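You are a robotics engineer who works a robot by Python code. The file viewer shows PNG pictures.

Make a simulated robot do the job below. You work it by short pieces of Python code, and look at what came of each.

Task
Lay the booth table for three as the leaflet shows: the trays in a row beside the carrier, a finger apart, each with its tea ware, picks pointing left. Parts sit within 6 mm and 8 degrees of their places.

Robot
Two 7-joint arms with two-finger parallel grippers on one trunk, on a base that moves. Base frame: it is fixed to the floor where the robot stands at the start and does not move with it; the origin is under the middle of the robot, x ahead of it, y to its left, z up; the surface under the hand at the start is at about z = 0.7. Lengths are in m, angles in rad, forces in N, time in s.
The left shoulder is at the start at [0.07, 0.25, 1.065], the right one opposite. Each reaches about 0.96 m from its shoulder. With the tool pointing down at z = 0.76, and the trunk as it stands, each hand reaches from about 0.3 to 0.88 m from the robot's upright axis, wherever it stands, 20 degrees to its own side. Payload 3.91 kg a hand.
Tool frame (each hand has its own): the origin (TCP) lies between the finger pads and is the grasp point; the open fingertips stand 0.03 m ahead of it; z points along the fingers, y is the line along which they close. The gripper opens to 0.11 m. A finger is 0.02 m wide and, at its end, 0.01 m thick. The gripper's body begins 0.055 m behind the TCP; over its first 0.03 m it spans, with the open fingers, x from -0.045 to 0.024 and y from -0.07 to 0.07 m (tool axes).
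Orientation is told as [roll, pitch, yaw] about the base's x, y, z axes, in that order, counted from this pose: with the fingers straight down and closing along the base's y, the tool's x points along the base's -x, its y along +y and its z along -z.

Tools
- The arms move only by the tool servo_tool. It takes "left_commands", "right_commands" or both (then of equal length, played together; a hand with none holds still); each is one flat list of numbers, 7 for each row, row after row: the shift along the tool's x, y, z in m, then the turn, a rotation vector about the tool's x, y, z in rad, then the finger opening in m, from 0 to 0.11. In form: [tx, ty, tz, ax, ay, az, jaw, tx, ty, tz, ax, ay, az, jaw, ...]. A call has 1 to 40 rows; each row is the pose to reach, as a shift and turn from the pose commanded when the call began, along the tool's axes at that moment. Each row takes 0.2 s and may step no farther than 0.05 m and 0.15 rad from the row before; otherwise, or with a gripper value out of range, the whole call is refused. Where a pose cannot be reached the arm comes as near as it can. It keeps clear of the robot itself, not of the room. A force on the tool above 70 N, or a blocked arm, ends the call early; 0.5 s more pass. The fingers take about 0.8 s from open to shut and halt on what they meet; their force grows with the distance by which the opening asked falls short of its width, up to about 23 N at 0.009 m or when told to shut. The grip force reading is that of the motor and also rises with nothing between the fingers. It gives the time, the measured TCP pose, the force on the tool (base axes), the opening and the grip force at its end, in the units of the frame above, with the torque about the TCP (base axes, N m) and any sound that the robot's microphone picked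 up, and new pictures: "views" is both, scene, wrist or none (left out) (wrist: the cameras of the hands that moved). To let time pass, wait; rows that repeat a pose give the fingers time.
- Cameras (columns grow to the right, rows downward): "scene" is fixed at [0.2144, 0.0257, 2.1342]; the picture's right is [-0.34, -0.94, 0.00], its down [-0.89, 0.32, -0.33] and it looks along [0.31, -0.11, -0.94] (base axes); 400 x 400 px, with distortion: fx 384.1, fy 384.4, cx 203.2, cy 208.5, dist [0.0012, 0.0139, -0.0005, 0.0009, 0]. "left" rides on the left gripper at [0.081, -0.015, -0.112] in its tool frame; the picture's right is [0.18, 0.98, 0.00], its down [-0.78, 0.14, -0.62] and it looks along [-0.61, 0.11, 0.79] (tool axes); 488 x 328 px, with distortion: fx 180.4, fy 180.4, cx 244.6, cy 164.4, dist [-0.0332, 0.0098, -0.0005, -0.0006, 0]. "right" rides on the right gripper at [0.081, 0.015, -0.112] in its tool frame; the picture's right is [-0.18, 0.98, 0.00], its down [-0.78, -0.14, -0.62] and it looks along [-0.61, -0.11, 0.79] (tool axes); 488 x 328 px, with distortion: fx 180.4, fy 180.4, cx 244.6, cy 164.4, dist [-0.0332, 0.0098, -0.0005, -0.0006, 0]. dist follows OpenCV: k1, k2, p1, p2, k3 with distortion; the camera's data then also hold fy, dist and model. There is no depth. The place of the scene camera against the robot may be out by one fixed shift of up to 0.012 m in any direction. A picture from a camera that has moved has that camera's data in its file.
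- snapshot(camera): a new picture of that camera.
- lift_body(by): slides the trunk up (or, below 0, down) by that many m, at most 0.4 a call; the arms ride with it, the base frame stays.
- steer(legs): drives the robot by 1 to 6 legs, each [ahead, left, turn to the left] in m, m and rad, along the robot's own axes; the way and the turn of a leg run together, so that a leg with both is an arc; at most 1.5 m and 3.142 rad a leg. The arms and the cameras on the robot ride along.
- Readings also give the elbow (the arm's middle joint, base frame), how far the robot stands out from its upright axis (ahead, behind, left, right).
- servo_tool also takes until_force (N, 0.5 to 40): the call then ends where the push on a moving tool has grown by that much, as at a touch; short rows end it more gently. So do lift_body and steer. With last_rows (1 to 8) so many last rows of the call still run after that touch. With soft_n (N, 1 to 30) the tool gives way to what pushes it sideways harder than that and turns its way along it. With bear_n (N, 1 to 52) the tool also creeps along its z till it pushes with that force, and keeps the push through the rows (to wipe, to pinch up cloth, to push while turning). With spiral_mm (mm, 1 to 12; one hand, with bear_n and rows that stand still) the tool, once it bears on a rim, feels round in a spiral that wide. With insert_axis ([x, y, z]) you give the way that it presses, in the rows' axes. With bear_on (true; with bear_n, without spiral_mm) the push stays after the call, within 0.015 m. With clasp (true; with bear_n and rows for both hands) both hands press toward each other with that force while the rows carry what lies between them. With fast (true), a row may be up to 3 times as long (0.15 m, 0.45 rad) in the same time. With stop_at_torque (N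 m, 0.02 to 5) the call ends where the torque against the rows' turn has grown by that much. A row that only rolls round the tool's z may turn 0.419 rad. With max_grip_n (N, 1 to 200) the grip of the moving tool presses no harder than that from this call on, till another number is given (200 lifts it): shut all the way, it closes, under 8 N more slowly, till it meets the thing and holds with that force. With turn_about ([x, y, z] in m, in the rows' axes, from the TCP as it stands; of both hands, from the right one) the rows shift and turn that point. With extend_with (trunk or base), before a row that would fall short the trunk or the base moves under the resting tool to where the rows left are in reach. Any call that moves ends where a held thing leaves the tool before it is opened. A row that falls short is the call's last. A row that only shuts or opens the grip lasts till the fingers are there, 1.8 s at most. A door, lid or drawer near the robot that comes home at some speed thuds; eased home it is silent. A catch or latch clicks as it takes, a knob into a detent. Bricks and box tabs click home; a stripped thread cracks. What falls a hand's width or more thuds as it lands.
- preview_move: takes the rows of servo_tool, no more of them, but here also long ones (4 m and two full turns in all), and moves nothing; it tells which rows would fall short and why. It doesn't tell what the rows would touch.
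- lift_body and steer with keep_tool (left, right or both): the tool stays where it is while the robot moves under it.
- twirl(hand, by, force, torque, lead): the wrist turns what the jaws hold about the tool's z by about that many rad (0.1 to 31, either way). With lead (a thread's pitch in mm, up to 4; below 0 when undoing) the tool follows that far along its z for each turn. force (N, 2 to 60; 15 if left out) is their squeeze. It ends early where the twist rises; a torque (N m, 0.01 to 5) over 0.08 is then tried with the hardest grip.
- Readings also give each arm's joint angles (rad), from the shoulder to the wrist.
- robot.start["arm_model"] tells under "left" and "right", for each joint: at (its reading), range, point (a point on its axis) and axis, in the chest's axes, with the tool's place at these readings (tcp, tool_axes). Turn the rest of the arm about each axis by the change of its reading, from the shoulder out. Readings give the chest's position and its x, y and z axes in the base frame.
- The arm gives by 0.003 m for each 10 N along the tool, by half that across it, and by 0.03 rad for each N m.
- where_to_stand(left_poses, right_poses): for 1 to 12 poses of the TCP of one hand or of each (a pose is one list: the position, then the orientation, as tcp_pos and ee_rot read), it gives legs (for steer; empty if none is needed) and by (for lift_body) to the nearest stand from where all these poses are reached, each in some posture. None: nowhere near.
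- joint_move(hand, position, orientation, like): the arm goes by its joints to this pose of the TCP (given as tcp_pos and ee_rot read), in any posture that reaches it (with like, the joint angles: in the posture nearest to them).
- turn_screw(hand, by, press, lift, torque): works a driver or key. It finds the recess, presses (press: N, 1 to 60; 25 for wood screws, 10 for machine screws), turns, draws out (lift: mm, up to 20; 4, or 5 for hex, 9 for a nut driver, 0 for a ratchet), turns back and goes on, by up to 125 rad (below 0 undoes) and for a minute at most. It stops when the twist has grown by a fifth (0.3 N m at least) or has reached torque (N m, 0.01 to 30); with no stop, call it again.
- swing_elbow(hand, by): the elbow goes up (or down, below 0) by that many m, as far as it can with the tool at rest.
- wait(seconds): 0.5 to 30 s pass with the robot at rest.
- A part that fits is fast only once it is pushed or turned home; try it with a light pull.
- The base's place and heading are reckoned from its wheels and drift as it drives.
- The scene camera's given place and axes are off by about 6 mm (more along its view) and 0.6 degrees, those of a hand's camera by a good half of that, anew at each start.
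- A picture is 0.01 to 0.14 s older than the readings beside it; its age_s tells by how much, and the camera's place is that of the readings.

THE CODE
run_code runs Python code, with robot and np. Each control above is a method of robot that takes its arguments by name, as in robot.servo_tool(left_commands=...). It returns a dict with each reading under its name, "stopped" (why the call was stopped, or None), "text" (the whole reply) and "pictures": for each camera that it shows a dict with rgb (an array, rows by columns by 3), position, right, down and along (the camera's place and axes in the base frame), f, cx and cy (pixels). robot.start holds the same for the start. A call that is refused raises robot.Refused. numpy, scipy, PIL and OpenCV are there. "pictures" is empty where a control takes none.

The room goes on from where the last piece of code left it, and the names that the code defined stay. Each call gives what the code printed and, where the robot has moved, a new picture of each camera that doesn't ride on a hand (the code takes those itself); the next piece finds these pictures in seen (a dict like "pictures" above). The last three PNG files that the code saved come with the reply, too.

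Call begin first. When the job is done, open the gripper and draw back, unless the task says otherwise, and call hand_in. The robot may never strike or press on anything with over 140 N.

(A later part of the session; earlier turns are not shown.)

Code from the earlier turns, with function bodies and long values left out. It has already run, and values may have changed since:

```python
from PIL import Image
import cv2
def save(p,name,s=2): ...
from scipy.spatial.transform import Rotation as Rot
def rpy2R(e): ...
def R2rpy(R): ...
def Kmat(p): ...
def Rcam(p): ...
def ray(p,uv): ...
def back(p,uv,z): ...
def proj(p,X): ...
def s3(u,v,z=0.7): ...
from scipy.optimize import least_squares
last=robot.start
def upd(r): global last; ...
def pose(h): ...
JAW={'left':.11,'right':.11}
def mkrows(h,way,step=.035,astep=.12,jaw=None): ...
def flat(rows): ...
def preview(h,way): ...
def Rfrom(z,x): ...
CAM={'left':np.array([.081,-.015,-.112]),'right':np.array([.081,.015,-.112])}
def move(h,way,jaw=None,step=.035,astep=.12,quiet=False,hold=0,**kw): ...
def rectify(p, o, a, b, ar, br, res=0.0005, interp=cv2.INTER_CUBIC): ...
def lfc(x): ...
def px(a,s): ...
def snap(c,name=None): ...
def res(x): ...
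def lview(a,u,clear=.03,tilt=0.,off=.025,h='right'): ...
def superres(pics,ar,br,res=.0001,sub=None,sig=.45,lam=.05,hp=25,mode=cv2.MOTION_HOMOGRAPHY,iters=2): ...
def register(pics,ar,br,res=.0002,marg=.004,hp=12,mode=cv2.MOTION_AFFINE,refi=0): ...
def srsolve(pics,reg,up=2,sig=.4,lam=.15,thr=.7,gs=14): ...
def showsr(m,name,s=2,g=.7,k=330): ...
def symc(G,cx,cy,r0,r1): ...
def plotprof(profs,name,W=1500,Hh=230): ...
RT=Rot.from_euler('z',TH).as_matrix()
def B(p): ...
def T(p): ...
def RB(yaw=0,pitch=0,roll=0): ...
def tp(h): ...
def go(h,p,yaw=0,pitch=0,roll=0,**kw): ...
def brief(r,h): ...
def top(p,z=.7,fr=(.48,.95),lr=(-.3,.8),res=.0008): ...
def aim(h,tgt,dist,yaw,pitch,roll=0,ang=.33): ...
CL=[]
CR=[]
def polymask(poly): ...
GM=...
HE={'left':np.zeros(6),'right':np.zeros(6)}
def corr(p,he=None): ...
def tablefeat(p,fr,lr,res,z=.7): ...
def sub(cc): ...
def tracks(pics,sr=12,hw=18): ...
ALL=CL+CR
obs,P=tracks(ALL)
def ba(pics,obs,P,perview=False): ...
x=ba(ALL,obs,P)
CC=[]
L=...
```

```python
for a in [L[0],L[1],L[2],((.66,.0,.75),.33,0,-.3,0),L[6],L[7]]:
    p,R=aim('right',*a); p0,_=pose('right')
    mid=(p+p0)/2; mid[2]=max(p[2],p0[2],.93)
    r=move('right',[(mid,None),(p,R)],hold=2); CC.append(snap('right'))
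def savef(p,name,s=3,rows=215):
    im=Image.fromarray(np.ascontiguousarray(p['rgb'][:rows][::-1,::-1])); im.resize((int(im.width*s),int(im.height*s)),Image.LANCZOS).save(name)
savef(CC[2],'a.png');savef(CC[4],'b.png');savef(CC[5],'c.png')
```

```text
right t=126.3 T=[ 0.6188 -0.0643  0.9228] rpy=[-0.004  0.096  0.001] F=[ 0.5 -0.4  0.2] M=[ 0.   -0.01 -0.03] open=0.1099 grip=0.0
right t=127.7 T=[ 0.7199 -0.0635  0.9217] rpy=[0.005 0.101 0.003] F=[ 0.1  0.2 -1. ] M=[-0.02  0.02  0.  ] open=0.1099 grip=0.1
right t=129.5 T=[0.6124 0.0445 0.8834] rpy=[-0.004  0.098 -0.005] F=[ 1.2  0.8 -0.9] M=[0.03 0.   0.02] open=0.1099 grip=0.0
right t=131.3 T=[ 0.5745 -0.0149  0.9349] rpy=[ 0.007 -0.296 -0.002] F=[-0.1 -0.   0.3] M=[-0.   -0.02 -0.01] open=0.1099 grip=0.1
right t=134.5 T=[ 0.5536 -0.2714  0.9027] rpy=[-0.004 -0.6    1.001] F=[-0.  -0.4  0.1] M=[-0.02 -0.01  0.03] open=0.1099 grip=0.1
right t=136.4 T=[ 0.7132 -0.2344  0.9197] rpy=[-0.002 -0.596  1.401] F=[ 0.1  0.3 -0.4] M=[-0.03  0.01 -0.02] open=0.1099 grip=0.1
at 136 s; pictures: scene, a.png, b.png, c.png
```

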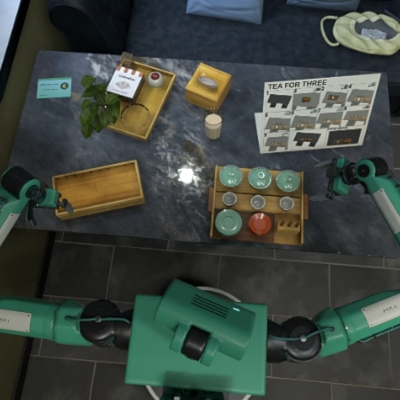

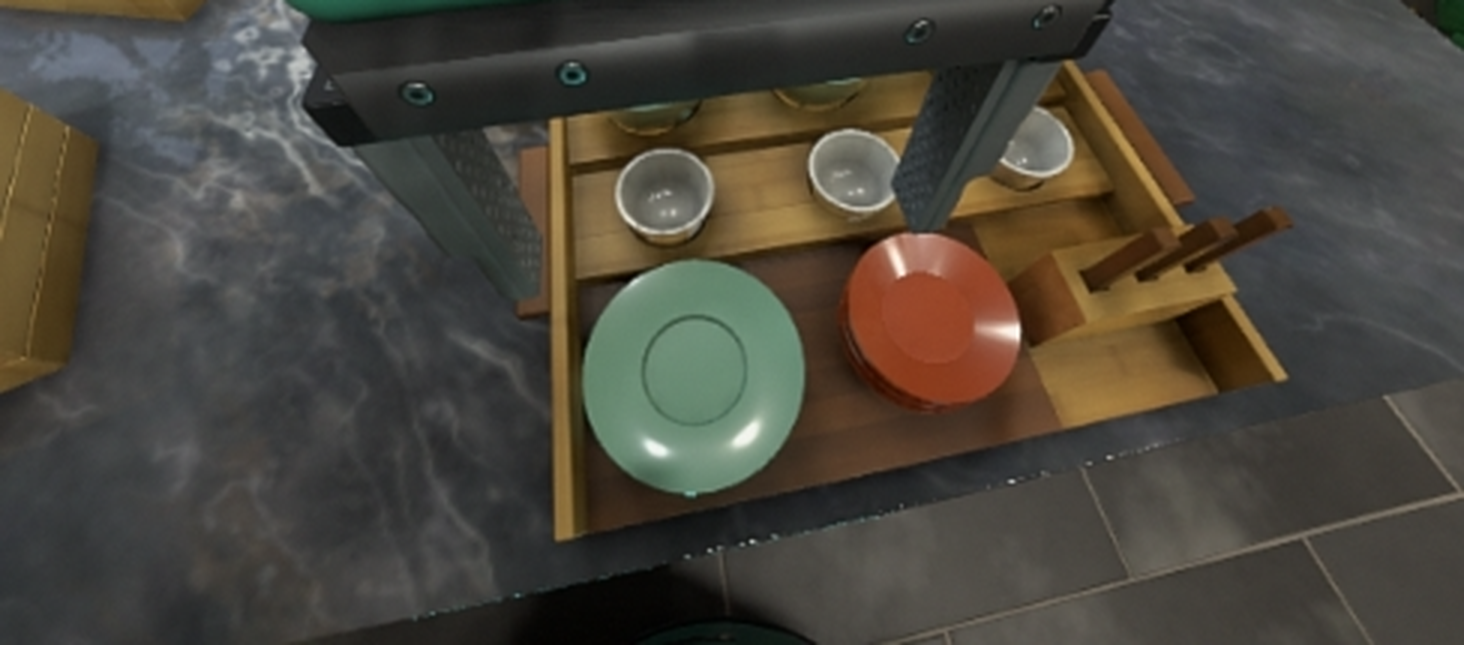

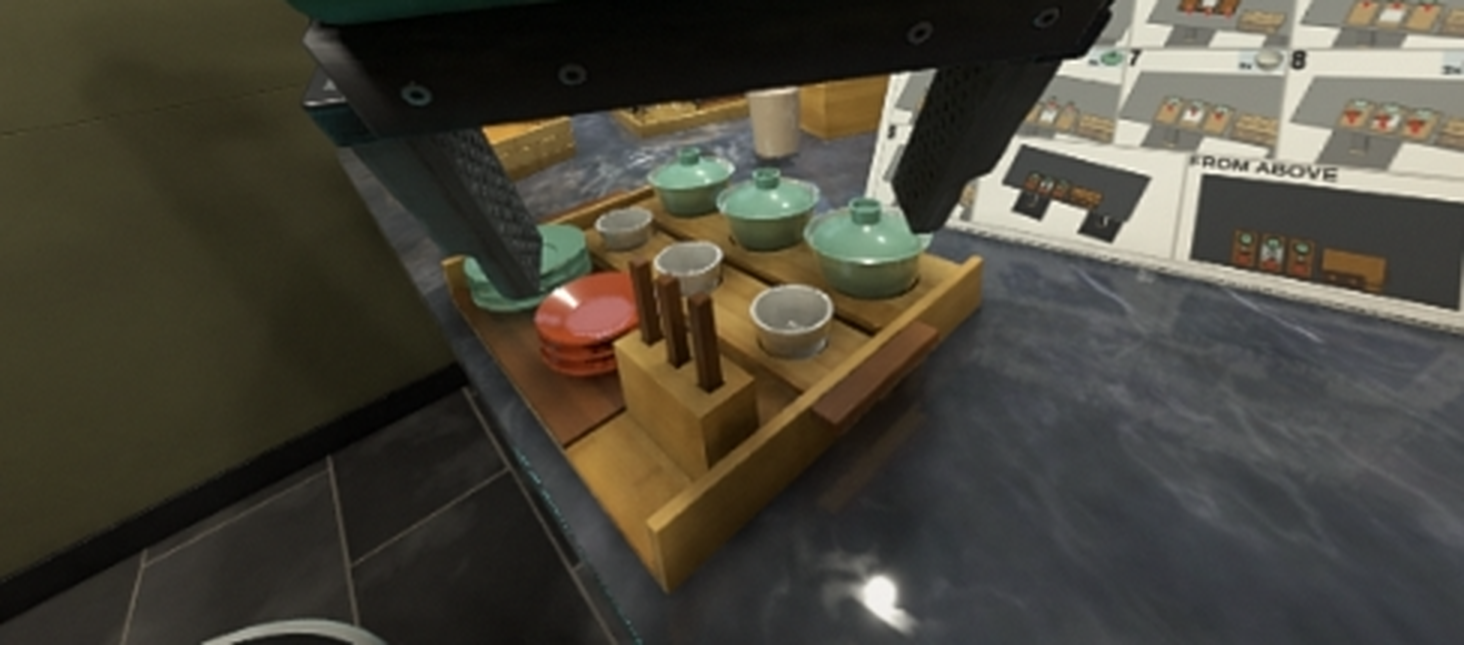

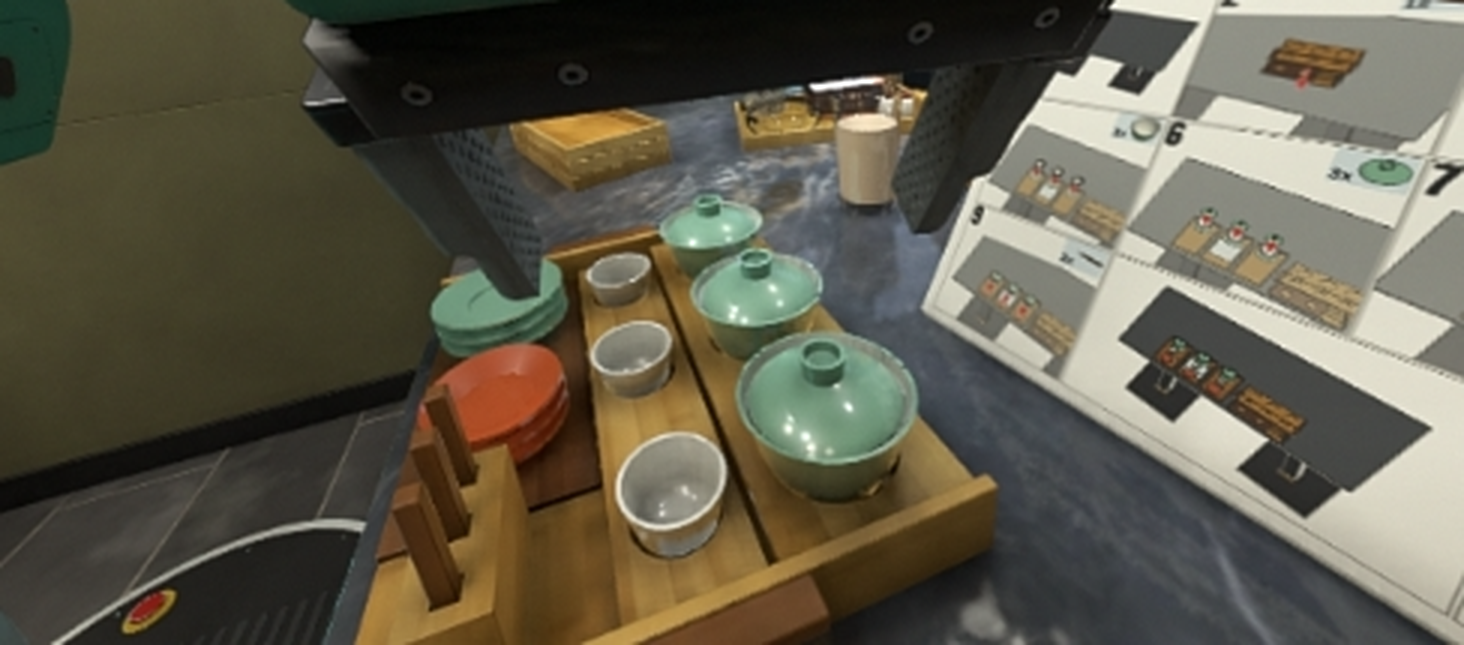

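```python
def fl(X,Y,s=3,rows=215): return np.array([487-((X+.5)/s-.5),rows-1-((Y+.5)/s-.5)])
def tri(*pairs):
    A=np.zeros((3,3));b=np.zeros(3)
    for p,uv_ in pairs:
        q=corr(p); d=ray(q,uv_)[0]; Mx=np.eye(3)-np.outer(d,d); A+=Mx;b+=Mx@q['position']
    X=np.linalg.solve(A,b); return T(X)
def projT(p,X): return proj(corr(p),np.asarray(X).reshape(-1,3)@RT.T)
def circ(c,r,n=60,tilt=(0,0)):
    th=np.linspace(0,2*np.pi,n+1); x_=r*np.cos(th);y_=r*np.sin(th)
    return np.c_[c[0]+x_,c[1]+y_,c[2]+x_*tilt[0]+y_*tilt[1]]
def seg(a,b,n=20): return np.linspace(np.asarray(a,float),np.asarray(b,float),n+1)
def rect(c,yaw,L_,W_,n=24,inset=0.):
    a=np.array([np.cos(yaw),np.sin(yaw),0]);b=np.array([-np.sin(yaw),np.cos(yaw),0]);c=np.asarray(c,float)
    K=[c+a*L_/2*i+b*W_/2*j for i,j in((1,1),(1,-1),(-1,-1),(-1,1))]
    return [seg(K[i],K[(i+1)%4],n) for i in range(4)]
def gmask(p):
    return p.get('mask',GM[p['hand']] if 'hand' in p else np.full((400,400),255,np.uint8))
def inview(p,X):
    q=corr(p); c=(np.asarray(X).reshape(-1,3)@RT.T-q['position'])@Rcam(q).T
    return (c[:,2]>.03)&(np.hypot(c[:,0],c[:,1])<1.8*c[:,2])
def edgefit(model,x0,views,ks=(5,3,2,1.5),prior=None,score=None,minsc=.03,verbose=True,fs=.5):
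    x=np.array(x0,float)
    ims=[cv2.GaussianBlur(np.log(p['rgb'].astype(np.float32)+15),(0,0),.6) for p in views]
    def samples(x,p):
        cs=model(x); P_=np.vstack([(c[1:]+c[:-1])/2 if False else c[:-1] for c in cs]); Q=np.vstack([c[:-1]+(c[1:]-c[:-1])*.01 for c in cs]); return P_,Q
    for k in ks:
        data=[]
        for p,im in zip(views,ims):
            P_,Q=samples(x,p); u=projT(p,P_); t=projT(p,Q)-u; t/=np.linalg.norm(t,axis=1,keepdims=True)+1e-12; n=np.c_[-t[:,1],t[:,0]]
            ss=np.arange(-k,k+.01,.125); Hh,Ww=im.shape[:2]; m=gmask(p)
            ok=inview(p,P_)&(u[:,0]>k+2)&(u[:,0]<Ww-k-3)&(u[:,1]>k+2)&(u[:,1]<Hh-k-3)
            ok[ok]=m[u[ok,1].astype(int),u[ok,0].astype(int)]>0
            idx=np.where(ok)[0]
            if len(idx)<3: data.append(None); continue
            def smp(o):
                acc=0
                for tt in(-1,0,1):
                    xy=u[idx,None]+n[idx,None]*(ss+o)[None,:,None]+t[idx,None]*tt
                    acc=acc+cv2.remap(im,xy[...,0].astype(np.float32),xy[...,1].astype(np.float32),cv2.INTER_CUBIC,borderMode=cv2.BORDER_REPLICATE)
                return acc/3
            g=smp(.5)-smp(-.5)
            sc=np.linalg.norm(g,axis=2) if score is None else score(g)
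            j=(sc*(1-.3*(ss/k)**2)).argmax(1); good=(j>0)&(j<len(ss)-1)&(sc[np.arange(len(j)),j]>minsc)
            for _ in range(4):
                j=np.clip(j,1,len(ss)-2); ar=np.arange(len(j)); j=j+(sc[ar,j+1]>sc[ar,j]).astype(int)-(sc[ar,j-1]>sc[ar,j]).astype(int)
            idx=idx[good]; data.append((idx,u[idx]+n[idx]*ss[j[good]][:,None],n[idx]) if len(idx) else None)
        def f(x):
            out=[]; P_=samples(x,None)[0]
            for p,d in zip(views,data):
                if d is not None: out.append(((projT(p,P_[d[0]])-d[1])*d[2]).sum(1))
            if prior is not None: out.append(prior(x))
            return np.concatenate(out)
        s=least_squares(f,x,loss='cauchy',f_scale=fs,x_scale=.001,max_nfev=30); x=s.x
    if verbose: print('fit',x,'n',len(s.fun),'med',np.median(abs(s.fun)).round(2))
    return x
def overlay(curves,views,name,cols=3,size=480,pad=14,bright=1.0):
    tiles=[]
    allp=np.vstack(curves)
    for p in views:
        ok=inview(p,allp)
        if ok.sum()<3: continue
        u=projT(p,allp[ok]); lo=u.min(0)-pad; hi=u.max(0)+pad; c=(lo+hi)/2; w=min((hi-lo).max(),480); s=size/w
        sg=-1 if 'hand' in p else 1
        Mx=np.array([[sg*s,0,size/2-sg*s*c[0]],[0,sg*s,size/2-sg*s*c[1]]])
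        im=cv2.warpAffine(np.clip(p['rgb']*bright,0,255).astype(np.uint8),Mx,(size,size),flags=cv2.INTER_CUBIC)
        for cv_ in curves:
            ok=inview(p,cv_)
            if not ok.any(): continue
            for a in projT(p,cv_[ok])@Mx[:,:2].T+Mx[:,2]: cv2.circle(im,(int(round(a[0]*16)),int(round(a[1]*16))),14,(255,0,255),-1,cv2.LINE_AA,4)
        tiles.append(im)
    while len(tiles)%cols: tiles.append(np.zeros_like(tiles[0]))
    Image.fromarray(np.vstack([np.hstack(tiles[i:i+cols]) for i in range(0,len(tiles),cols)])).save(name)
print(tri((CC[2],fl(1287,378)),(CC[4],fl(658,531))),tri((CC[4],fl(984,261)),(CC[5],fl(997,483))))
print(tri((CC[2],fl(554,541)),(CC[4],fl(443,262))))
for a,b in (((1170,215),(809,42)),((1077,408),(851,294)),((708,450),(477,443)),((708,265),(352,280))):
    print(tri((CL[0],px(a,2.5)),(CL[-1],px(b,2.5))))
```

```text
[ 0.54   -0.2195  0.7396] [ 0.8291 -0.2192  0.7386]
[0.5404 0.1253 0.7388]
[0.5637 0.7057 0.7637]
[0.7158 0.7504 0.7693]
[0.8164 0.4395 0.763 ]
[0.6594 0.3913 0.7644]
at 136 s; pictures: none, as the robot has not moved
```

```python
def traym(x): return rect(x[:3],x[3],x[4],x[5])
V=[CL[i] for i in (0,1,8,9,10,11,12,2,6)]
xt=edgefit(traym,[.689,.572,.764,-1.277,.329,.164],V,ks=(3,2,1.5,1.5))
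overlay(traym(xt),[CL[i] for i in(0,9,10,11,12,6)],'a.png',size=520)
def carm(x):
    cs=rect(x[:3],x[3],x[4],x[5],40); return [cs[1],cs[3]]
def carm2(x):
    a=np.array([np.cos(x[3]),np.sin(x[3]),0]);b=np.array([-a[1],a[0],0]);c=np.array(x[:3]);out=carm(x)
    for i in(1,-1):
        for j in(1,-1):
            k=c+a*x[4]/2*i+b*x[5]/2*j; out.append(seg(k-b*j*.002,k-b*j*.007,3))
    return out
V=CC+CR[:4]+[CL[0],CL[1],CL[2],CL[7]]
xc=edgefit(carm2,[.6845,-.047,.739,0,.289,.345],V,ks=(2,1.5,1.5))
overlay(carm2(xc),[CC[0],CC[2],CC[4],CR[0],CR[1],CL[0]],'b.png',size=520)
```

```text
fit [ 0.6886  0.5714  0.7652 -1.2682  0.3299  0.1608] n 551 med 0.23
fit [ 0.6841 -0.0473  0.7395  0.0001  0.289   0.3454] n 821 med 0.37
at 136 s; pictures: a.png, b.png
```

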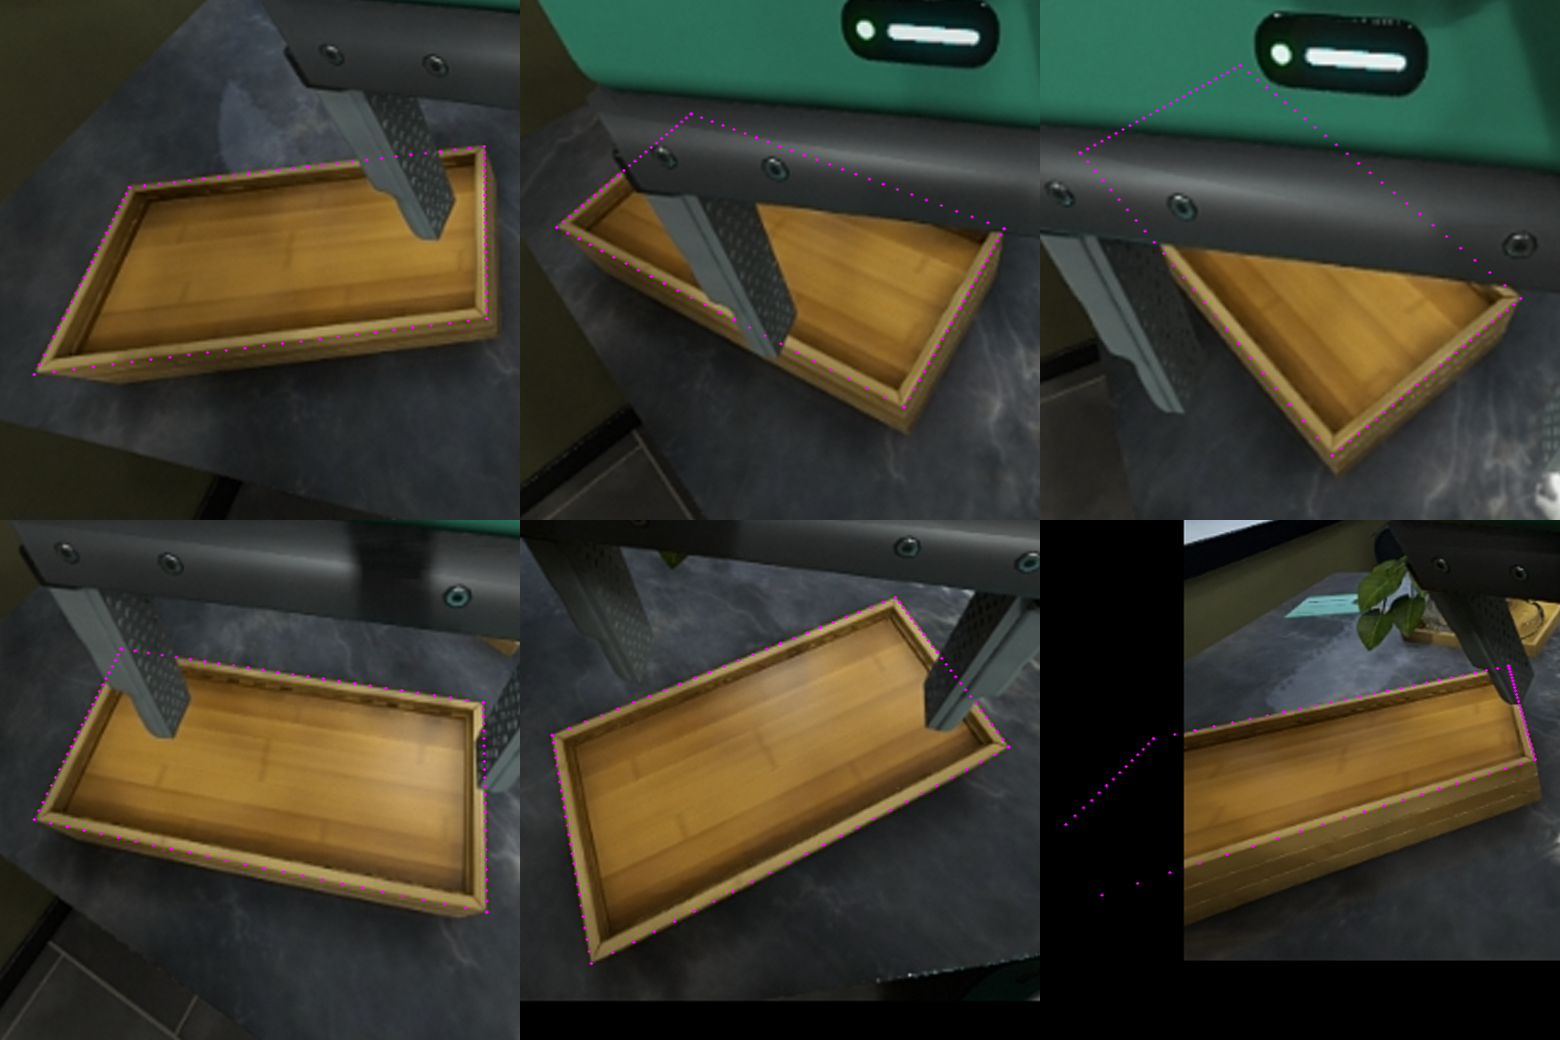

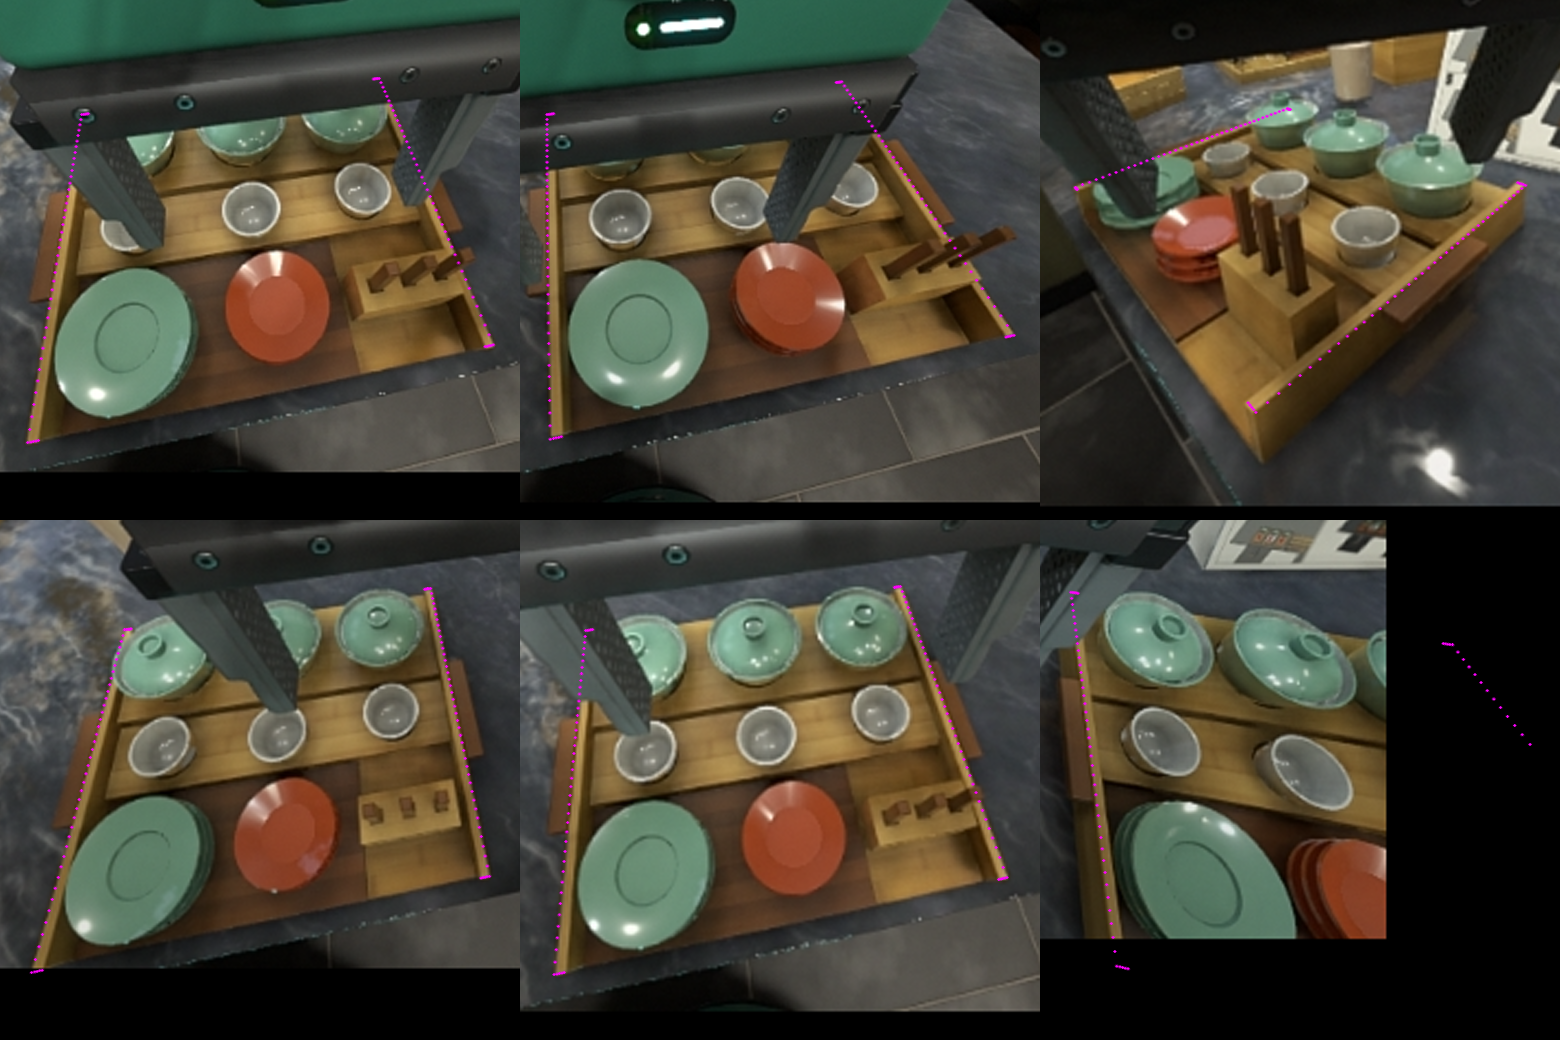

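```python
r=move('right',[(B([.66,-.30,1.0]),None),(B([.56,-.33,1.02]),RB())])
def jaw(h,j,n=1,**kw):
    JAW[h]=j; r=upd(robot.servo_tool(**{h+'_commands':flat([[0,0,0,0,0,0,j]]*n)},**kw)); brief(r,h); return r
def touch(h,d,force=2.5,step=.001,**kw):
    p0,R=pose(h); return move(h,[(p0+B(d),R)],step=step,until_force=force,**kw)
def rel(h,d,**kw):
    p0,R=pose(h); return move(h,[(p0+B(d),R)],**kw)
r=go('left',(.70,.26,.92),0,0); 
pO=snap('left')
r=jaw('left',.0)
pC=snap('left')
r=go('left',(.70,.26,.745),0,0,hold=1)
r=touch('left',(0,0,-.025))
r=upd(robot.wait(seconds=.5)); brief(r,'left')
pT=snap('left')
def toolpts(p,X): return T((p['Rt']@np.asarray(X,float).T).T+p['tcp'])
def fingers(p,j):
    cs=[]
    for s_ in(1,-1):
        y0,y1=s_*j/2,s_*(j/2+.01)
        for a,b in (((.01,y0,.03),(.01,y1,.03)),((.01,y0,.03),(.01,y0,0)),((-.01,y0,.03),(-.01,y0,0)),((.01,y0,.03),(-.01,y0,.03))): cs.append(toolpts(p,seg(a,b,8)))
    return cs
overlay(fingers(pO,.11),[pO],'a.png',cols=1,size=1000); overlay(fingers(pT,0),[pT],'b.png',cols=1,size=700,pad=30)
r=rel('left',(0,0,.03))
```

```text
right t=140.2 T=[ 0.5608 -0.3313  1.0212] rpy=[ 0.003 -0.002  0.003] F=[ 0.3 -0.5 -0.1] M=[ 0.04 -0.01 -0.01] open=0.1099 grip=0.1
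left t=143.1 T=[0.6981 0.2594 0.919 ] rpy=[ 0.001 -0.004  0.   ] F=[-0.1 -0.3 -0.7] M=[-0.    0.01  0.  ] open=0.11 grip=0.0
left t=144.3 T=[0.6997 0.2581 0.9185] rpy=[ 0.004 -0.001  0.   ] F=[ 0.3 -0.4 -0.7] M=[-0.02  0.02  0.02] open=0.0001 grip=18.1
left t=145.8 T=[0.7025 0.2595 0.7461] rpy=[-0.002  0.002 -0.002] F=[0.1 0.  0.3] M=[-0.01 -0.    0.  ] open=0.0001 grip=18.3
left t=150.1 T=[0.7027 0.2593 0.7299] rpy=[-0.002  0.    -0.002] F=[-0.3 -1.1 -0.4] M=[ 0.04  0.01 -0.02] open=0.0001 grip=18.2 STOP:stopped in row 19 (left hand): the force on the tool changed by as much as was asked; the commanded pose now lies on the row's line, as far along as the tool got | stopped in row 19 (left hand): the force on the tool changed by as much as was asked; the commanded pose now lies on the row's line, as far along as the tool got
left t=150.6 T=[0.7027 0.2593 0.7299] rpy=[-0.002  0.    -0.002] F=[-0.1 -0.8  0.8] M=[0.01 0.02 0.02] open=0.0001 grip=18.5
left t=151.3 T=[0.7048 0.2605 0.7598] rpy=[-0.002  0.    -0.002] F=[ 0.  -0.1 -0.2] M=[-0.   -0.02  0.01] open=0.0001 grip=18.5
at 151 s; pictures: scene, a.png, b.png
```

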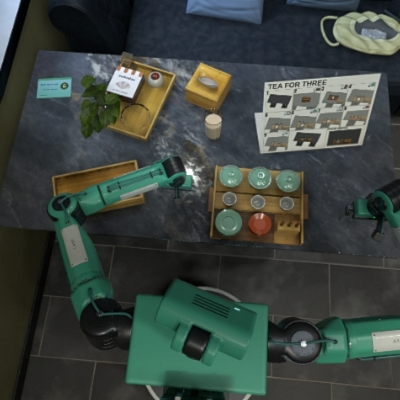

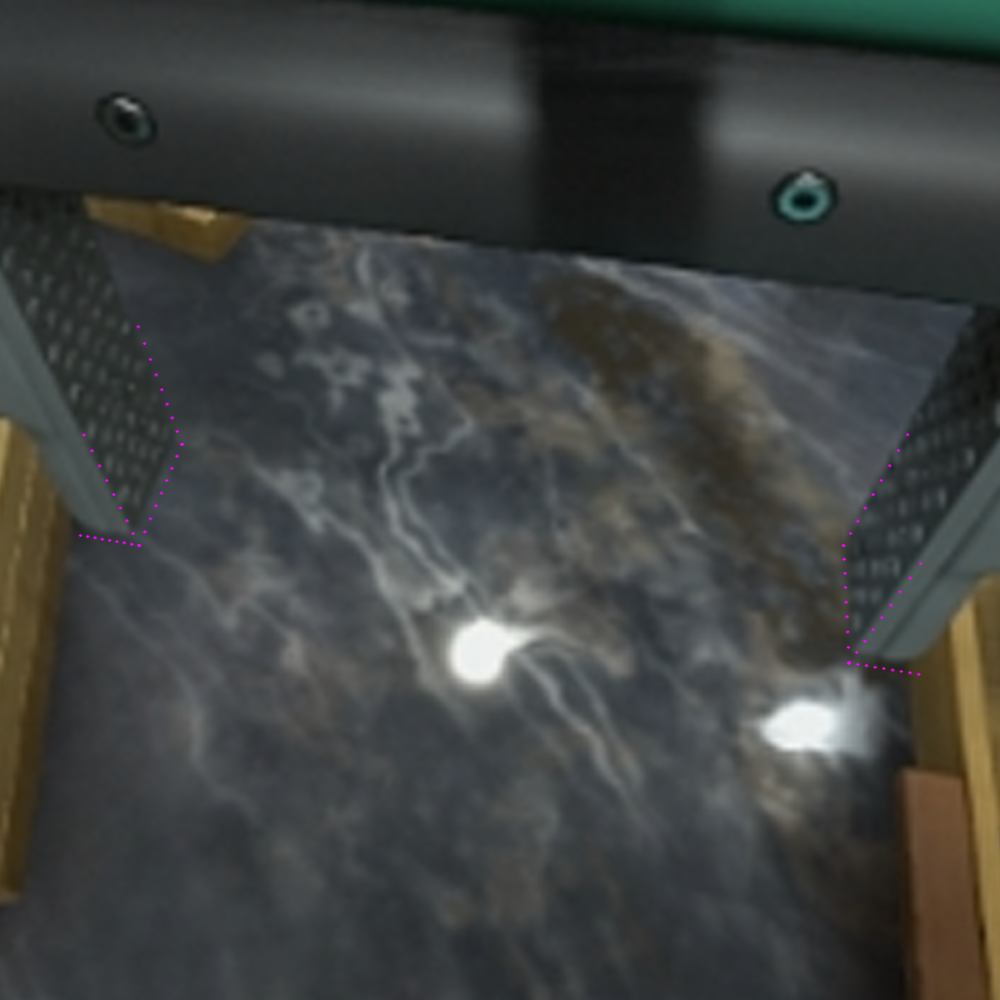

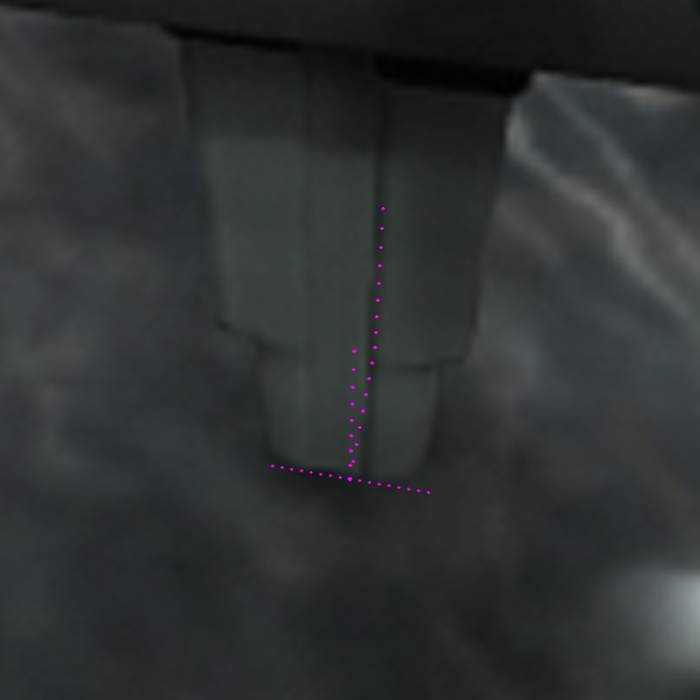

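```python
def brief(r,h):
    p,e=tp(h)
    s=f"{h} t={r['time']} T={p} rpy={e.round(3)} F={T(r[h+'_contact_force']).round(1)} M={T(r[h+'_wrist_torque']).round(2)} open={r[h+'_opening']} grip={r[h+'_finger_force']}"
    if r.get('stopped'): s+=' STOP:'+str(r['stopped'])[:95]
    known=('time','left_','right_','trunk travel','robot x','stands out','chest','left joints allow','right joints allow','stopped in row')
    ex=[l for l in r['text'].split('\n') if l.strip() and not l.startswith(known)]
    if ex: s+=' | '+' ; '.join(ex)
    print(s)
def settle(h,p,R,tol=.0007,atol=.005,n=3):
    r=last
    for i in range(n):
        p0,Rc=pose(h)
        if np.linalg.norm(p0-p)<tol and np.linalg.norm(Rot.from_matrix(Rc.T@R).as_rotvec())<atol: break
        r=move(h,[(p,R)],quiet=True,hold=1)
    return r
def gos(h,p,yaw=0,pitch=0,roll=0,**kw):
    r=go(h,p,yaw,pitch,roll,quiet=True,**kw)
    if r.get('stopped') or 'out of reach' in r['text']: brief(r,h); raise RuntimeError('stopped')
    r=settle(h,B(p),RB(yaw,pitch,roll)); brief(r,h); return r
ty=xt[3]; nb=np.array([-np.sin(ty),np.cos(ty),0]); gp=xt[:3]+nb*.076; print(gp)
r=go('left',(.70,.26,.87),0,0,jaw=.034)
r=gos('left',(gp[0],gp[1],.87),ty)
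r=gos('left',(gp[0],gp[1],.81),ty)
p=snap('left','t1'); savef(p,'a.png')
print(last['left_joint angles'],T(last['left_elbow']))
```

```text
[0.7611 0.5941 0.7652]
left t=152.7 T=[0.6993 0.2602 0.8708] rpy=[-0.002  0.002 -0.002] F=[-0.3  0.7 -0.8] M=[-0.    0.01  0.  ] open=0.0341 grip=0.0
left t=157.0 T=[0.7606 0.5949 0.8683] rpy=[ 0.001  0.001 -1.265] F=[-0.4 -0.3  0.4] M=[ 0.02  0.01 -0.01] open=0.0341 grip=0.0
left t=159.3 T=[0.7619 0.5936 0.8089] rpy=[-0.001  0.002 -1.265] F=[ 0.8  0.8 -1. ] M=[-0.02 -0.01 -0.04] open=0.0341 grip=0.1
[1.325, 1.016, -1.419, 1.4, 1.45, -1.489, -0.89] [0.4098 0.7091 1.0345]
at 159 s; pictures: scene, a.png
```

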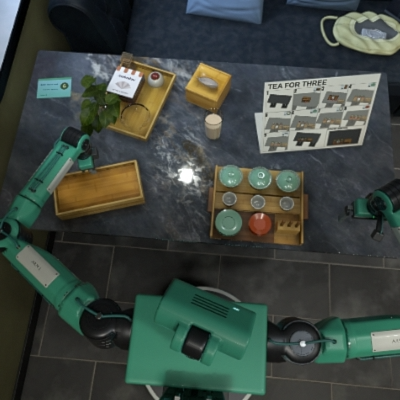

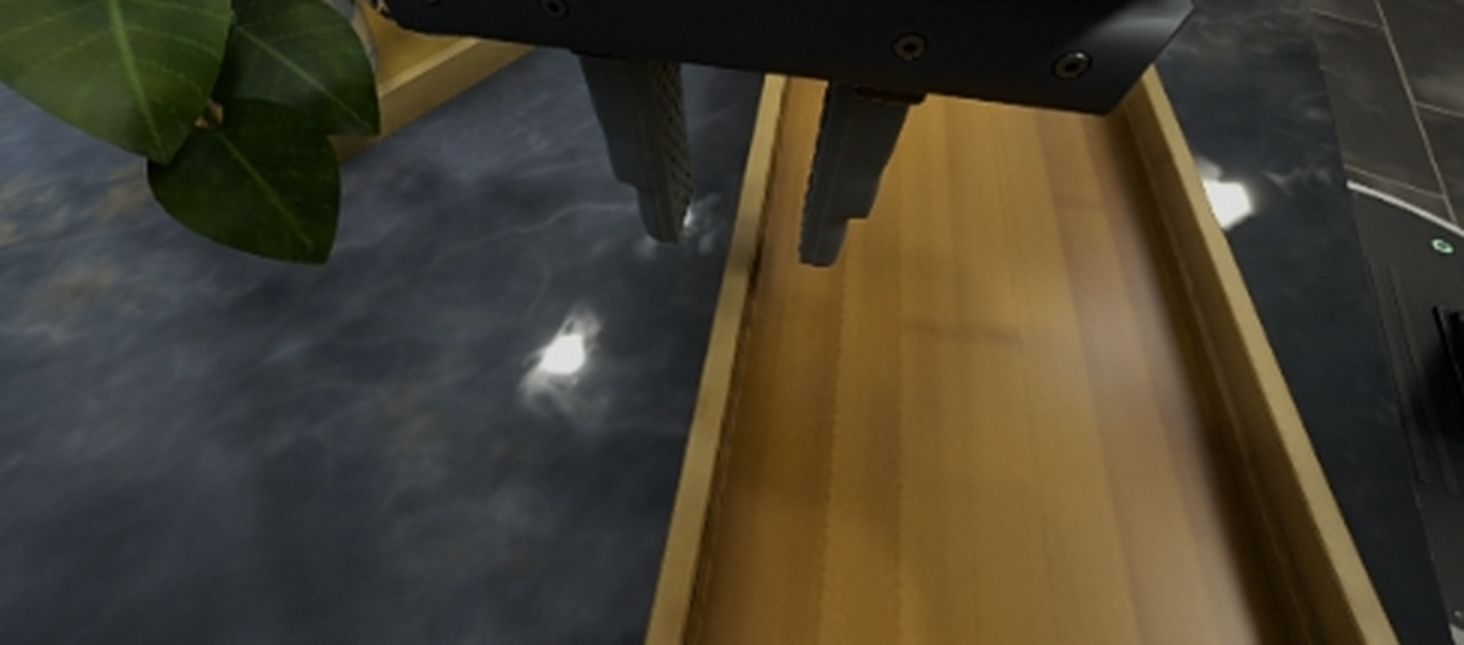

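```python
L1=[((.68,.30,.7),.40,0,.1,0),((.68,.27,.7),.34,0,.2,0),((.68,.27,.7),.36,-.6,.1,0),((.68,.27,.7),.36,-1.2,.0,0),((.68,.27,.7),.36,-1.6,.2,0),((.68,.27,.7),.40,-1.0,-.3,0),
   ((.68,.27,.7),.40,-.3,-.3,0),((.68,.30,.7),.36,0,.1,-.4),((.68,.35,.7),.36,0,.1,.3),((.68,.35,.7),.36,.6,.1,0),((.68,.35,.7),.36,1.0,.2,0),((.68,.5,.7),.40,.3,.1,0),((.68,.55,.7),.40,-.3,.1,0)]
L2=[((.66,-.17,.7),.44,0,.1,0),((.66,-.05,.7),.44,0,.1,0),((.66,.08,.7),.44,0.3,.1,0),((.68,.25,.7),.40,0.3,.1,0),((.68,.25,.7),.35,0.2,.2,0),((.68,.25,.7),.37,.8,.1,0),((.68,.25,.7),.37,1.3,.0,0),((.68,.25,.7),.37,1.6,.2,0),((.68,.25,.7),.42,1.0,-.3,0),
   ((.68,.25,.7),.40,.3,-.3,0),((.68,.25,.7),.40,0,.1,.4),((.68,.22,.7),.38,0,.1,-.15),((.68,.2,.7),.39,-.4,.1,0)]
def H4(p,R): Hm=np.eye(4);Hm[:3,:3]=R;Hm[:3,3]=p;return Hm
def dif(Ha,Hb): D=np.linalg.inv(Ha)@Hb; return np.r_[D[:3,3],Rot.from_matrix(D[:3,:3]).as_rotvec()]
def ex(d): return H4(d[:3],Rot.from_rotvec(d[3:]).as_matrix())
def repose(p,Hn):
    D=Hn@np.linalg.inv(H4(p['tcp'],p['Rt'])); q=dict(p); q['position']=D[:3,:3]@p['position']+D[:3,3]
    for k in('right','down','along'): q[k]=D[:3,:3]@p[k]
    q['tcp'],q['Rt']=Hn[:3,3].copy(),Hn[:3,:3].copy(); return q
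NEW=[]
for h,Ls,Ps in(('left',L1,CL),('right',L2,CR)):
    rd=[H4(p['tcp'],p['Rt']) for p in Ps]; tg=[H4(*aim(h,*a)) for a in Ls]
    ch=[np.eye(4)]
    for i in range(1,len(Ps)): ch.append(ch[-1]@np.linalg.inv(rd[i-1])@tg[i])
    s=least_squares(lambda d:np.concatenate([dif(rd[0]@ex(d)@c,r_)/np.r_[[.0008]*3,[.002]*3] for c,r_ in zip(ch,rd)]),np.zeros(6),x_scale=.001)
    cm=[rd[0]@ex(s.x)@c for c in ch]
    E=np.array([dif(c,r_) for c,r_ in zip(cm,rd)]); print(h,(E*1000).round(1),(E.std(0)*1000).round(2))
    NEW+=[repose(p,c) for p,c in zip(Ps,cm)]
x2=ba(NEW,obs,P); print(); print(x2[:6],x2[6:12],x2[12:])
```

```text
left [[ 1.  -3.6 -1.1  2.9  1.1 -0. ]
 [ 1.  -1.  -0.   0.1  0.   4.2]
 [-0.8  0.4 -0.5  1.6  1.5  2.2]
 [ 0.8 -0.6  0.2  0.3  2.2 -0. ]
 [ 1.   0.6  0.4 -0.   0.9 -3.7]
 [ 0.7 -0.1 -1.7 -1.3 -2.7 -0.2]
 [ 0.3  0.2  0.8  1.1 -3.8  3.9]
 [-0.6  1.1  1.2  0.5 -3.4 -3.8]
 [-0.  -0.1 -1.9 -5.2 -4.1  1. ]
 [-0.3  0.8  1.3 -1.8  2.2 -1.5]
 [-1.1 -0.5  0.6 -3.  -1.8  1.1]
 [-0.6  0.1 -0.3  0.2  1.4 -3.6]
 [ 0.2  0.6  0.3  3.7  1.2 -0.5]] [0.72 1.16 0.98 2.27 2.29 2.53]
right [[ 0.7 -0.2  1.   3.2 -0.1 -3.3]
 [ 0.6 -0.9  0.4 -0.9 -1.1 -2.3]
 [ 1.6  0.1 -0.1 -2.9  0.6  1.7]
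 [ 0.   1.3 -0.1  1.5 -1.4 -2.2]
 [ 0.5  0.6 -0.   2.6  3.5  2.8]
 [-0.7  0.   0.5 -0.4  0.6 -0.7]
 [-0.1  0.4  0.4  4.3 -0.7 -3.7]
 [ 0.  -1.  -0.8 -2.4 -1.4 -0.8]
 [ 0.3 -0.6 -0.6  1.6 -2.7 -1.3]
 [-0.3 -0.6 -0.6  2.6  0.7  3.1]
 [-2.  -0.5 -0.7 -3.   4.7 -0.2]
 [-0.3  0.1  0.5 -1.4  0.5  1.9]
 [ 0.2  0.9  0.1  2.7 -2.3  3. ]] [0.82 0.65 0.53 2.43 2.03 2.32]
rms 1.6312380626881597 med 0.8555397753423344
sd [0.0001 0.0001 0.0001 0.0004 0.0002 0.0002 0.0001 0.0002 0.0001 0.0004 0.0002 0.0002 0.0001 0.0005 0.0003]
0 122 [2.14 5.08] | 1 103 [-0.52  0.  ] | 2 102 [0.06 0.35] | 3 101 [ 1.66 -0.22] | 4 110 [-0.8  -1.23] | 5 120 [-1.41  1.73] | 6 138 [-0.2  -0.53] | 7 104 [-0.27 -2.45] | 8 111 [-2.11  0.3 ] | 9 88 [ 0.69 -0.44] | 10 66 [-0.05 -0.73] | 11 94 [-0.11 -0.01] | 12 97 [ 1.19 -0.15] | 13 85 [1.44 1.21] | 14 97 [-1.37 -1.77] | 15 77 [ 0.59 -1.55] | 16 108 [0.06 0.52] | 17 87 [0.49 0.12] | 18 80 [ 1.01 -0.72] | 19 87 [-0.48  0.51] | 20 96 [-0.26 -1.18] | 21 112 [-0.74 -0.47] | 22 144 [1.05 2.33] | 23 129 [-0.6  -0.36] | 24 74 [-0.53 -2.05] | 25 83 [-0.7  -0.26] | 
[ 0.0044 -0.0031  0.0006 -0.0026  0.0066 -0.0035] [-0.      0.0036  0.0007 -0.0011  0.0038 -0.0075] [ 0.6971  0.0017 -0.0081]
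at 159 s; pictures: none, as the robot has not moved
```

```python
CMD={h:pose(h) for h in('left','right')}; NB={'left':1,'right':1}
def resync(h): CMD[h]=pose(h); NB[h]=1
def mkrows(h,way,step=.035,astep=.12,jaw=None,ret=False):
    p0,Ra=CMD[h]; rows=[]; pc,Rc=p0,Ra; ps=[(p0,Ra)]
    j=JAW[h] if jaw is None else jaw
    for p,R in way:
        p=pc if p is None else np.asarray(p,float); R=Rc if R is None else R
        rv=Rot.from_matrix(Rc.T@R).as_rotvec()
        n=max(1,int(np.ceil(max(np.linalg.norm(p-pc)/step,np.linalg.norm(rv)/astep)-1e-9)))
        for i in range(1,n+1):
            t=i/n; pp=pc+(p-pc)*t; RR=Rc@Rot.from_rotvec(rv*t).as_matrix()
            rows.append(list(Ra.T@(pp-p0))+list(Rot.from_matrix(Ra.T@RR).as_rotvec())+[j]); ps.append((pp,RR))
        pc,Rc=p,R
    return (rows,ps) if ret else rows
def after(h,r,ps):
    pm,Rm=pose(h)
    if r.get('stopped'):
        best=None
        for (a,Ra),(b,Rb) in zip(ps[:-1],ps[1:]):
            d=b-a; t=np.clip((pm-a)@d/(d@d+1e-12),0,1); q=a+d*t
            if best is None or np.linalg.norm(q-pm)<best[0]: best=(np.linalg.norm(q-pm),q,Ra@Rot.from_rotvec(Rot.from_matrix(Ra.T@Rb).as_rotvec()*t).as_matrix())
        CMD[h]=(best[1],best[2])
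        if best[0]>.004: resync(h)
    else:
        p,R=ps[-1]; e=pm-p; ev=Rot.from_matrix(R.T@Rm).as_rotvec()
        if 'out of reach' in r['text'] or np.linalg.norm(e)>.006: resync(h); return
        a=max(1/(NB[h]+1),.2) if np.linalg.norm(r[h+'_contact_force'])<2.0 and np.linalg.norm(ps[-1][0]-ps[0][0])>.01 else 0
        if a: NB[h]+=1
        CMD[h]=(p+a*e,R@Rot.from_rotvec(a*ev).as_matrix())
def move(h,way,jaw=None,step=.035,astep=.12,quiet=False,hold=0,**kw):
    if jaw is not None: JAW[h]=jaw
    rows,ps=mkrows(h,way,step,astep,ret=True)
    rows+= [rows[-1]]*hold
    assert len(rows)<=40,len(rows)
    r=upd(robot.servo_tool(**{h+'_commands':flat(rows)},**kw)); after(h,r,ps)
    if not quiet or r.get('stopped') or 'out of reach' in r['text']: brief(r,h)
    return r
def rel(h,d,**kw):
    p0,R=CMD[h]; return move(h,[(p0+B(d),R)],**kw)
def touch(h,d,force=2.5,step=.001,**kw): return rel(h,d,step=step,until_force=force,**kw)
def wait(h,s=.6):
    r=upd(robot.wait(seconds=s)); brief(r,h); return r
r=go('left',(gp[0],gp[1],.825),ty)
r=go('left',(gp[0],gp[1],.800),ty)
r=touch('left',(0,0,-.028))
p=snap('left'); savef(p,'a.png')
```

```text
left t=160.6 T=[0.7613 0.5942 0.8273] rpy=[-0.004 -0.006 -1.273] F=[-0.5 -0.4  0.1] M=[-0.   -0.01 -0.01] open=0.0341 grip=0.1
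left t=161.2 T=[0.7607 0.5942 0.799 ] rpy=[ 0.005  0.003 -1.272] F=[ 0.7 -0.1  0.5] M=[-0.01 -0.03  0.  ] open=0.0341 grip=0.1
left t=166.2 T=[0.7625 0.5937 0.78  ] rpy=[ 0.007  0.002 -1.272] F=[-1.  -0.4 -0.3] M=[-0.02  0.02  0.  ] open=0.0341 grip=0.0 STOP:stopped in row 22 (left hand): the force on the tool changed by as much as was asked; the comma
at 166 s; pictures: scene, a.png
```

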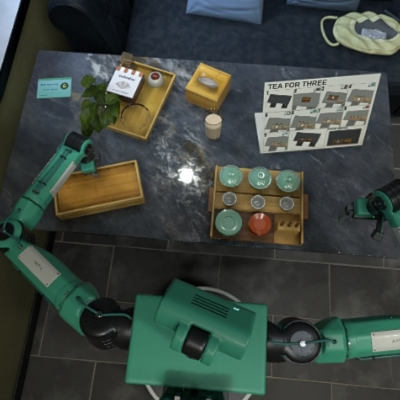

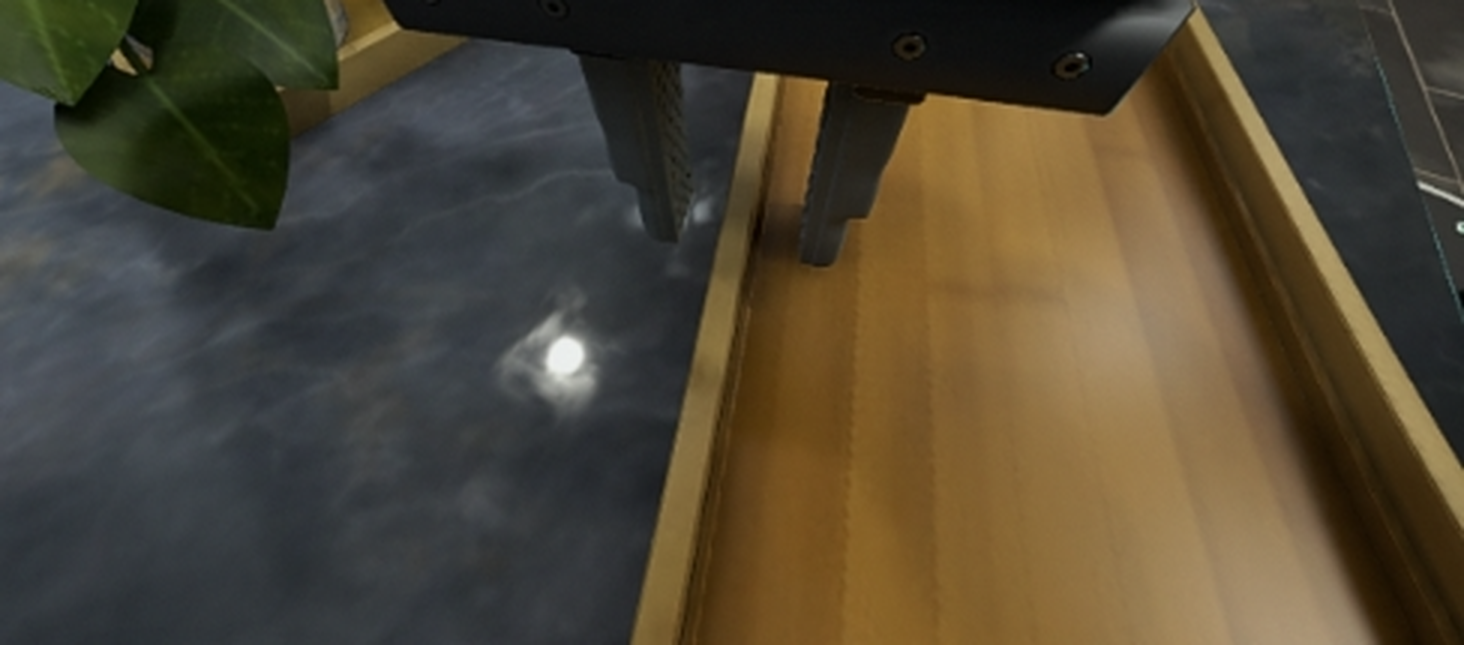

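```python
r=rel('left',(0,0,.0005),quiet=True)
r=move('left',[(None,None)],jaw=.02,quiet=True)
JAW['left']=0
r=upd(robot.servo_tool(left_commands=flat([[0,0,0,0,0,0,j] for j in (.016,.012,.009,.006,0,0,0)]))); brief(r,'left')
pA=snap('left')
r=rel('left',(0,0,.012),step=.002); r=wait('left')
pB=snap('left'); savef(pA,'a.png'); savef(pB,'b.png')
```

```text
left t=169.1 T=[0.7612 0.5937 0.7803] rpy=[ 0.003  0.002 -1.273] F=[ 0.7  0.6 -0.3] M=[0.01 0.21 0.01] open=0.0108 grip=21.0
left t=170.6 T=[0.7622 0.5927 0.7917] rpy=[ 0.012  0.002 -1.274] F=[ 0.2 -0.1 -1.8] M=[-0.01 -0.16  0.02] open=0.0107 grip=20.8
left t=171.2 T=[0.7622 0.5927 0.7916] rpy=[ 0.01   0.002 -1.272] F=[ 0.7 -0.3 -1.6] M=[ 0.14 -0.1   0.  ] open=0.0107 grip=21.2
at 171 s; pictures: scene, a.png, b.png
```

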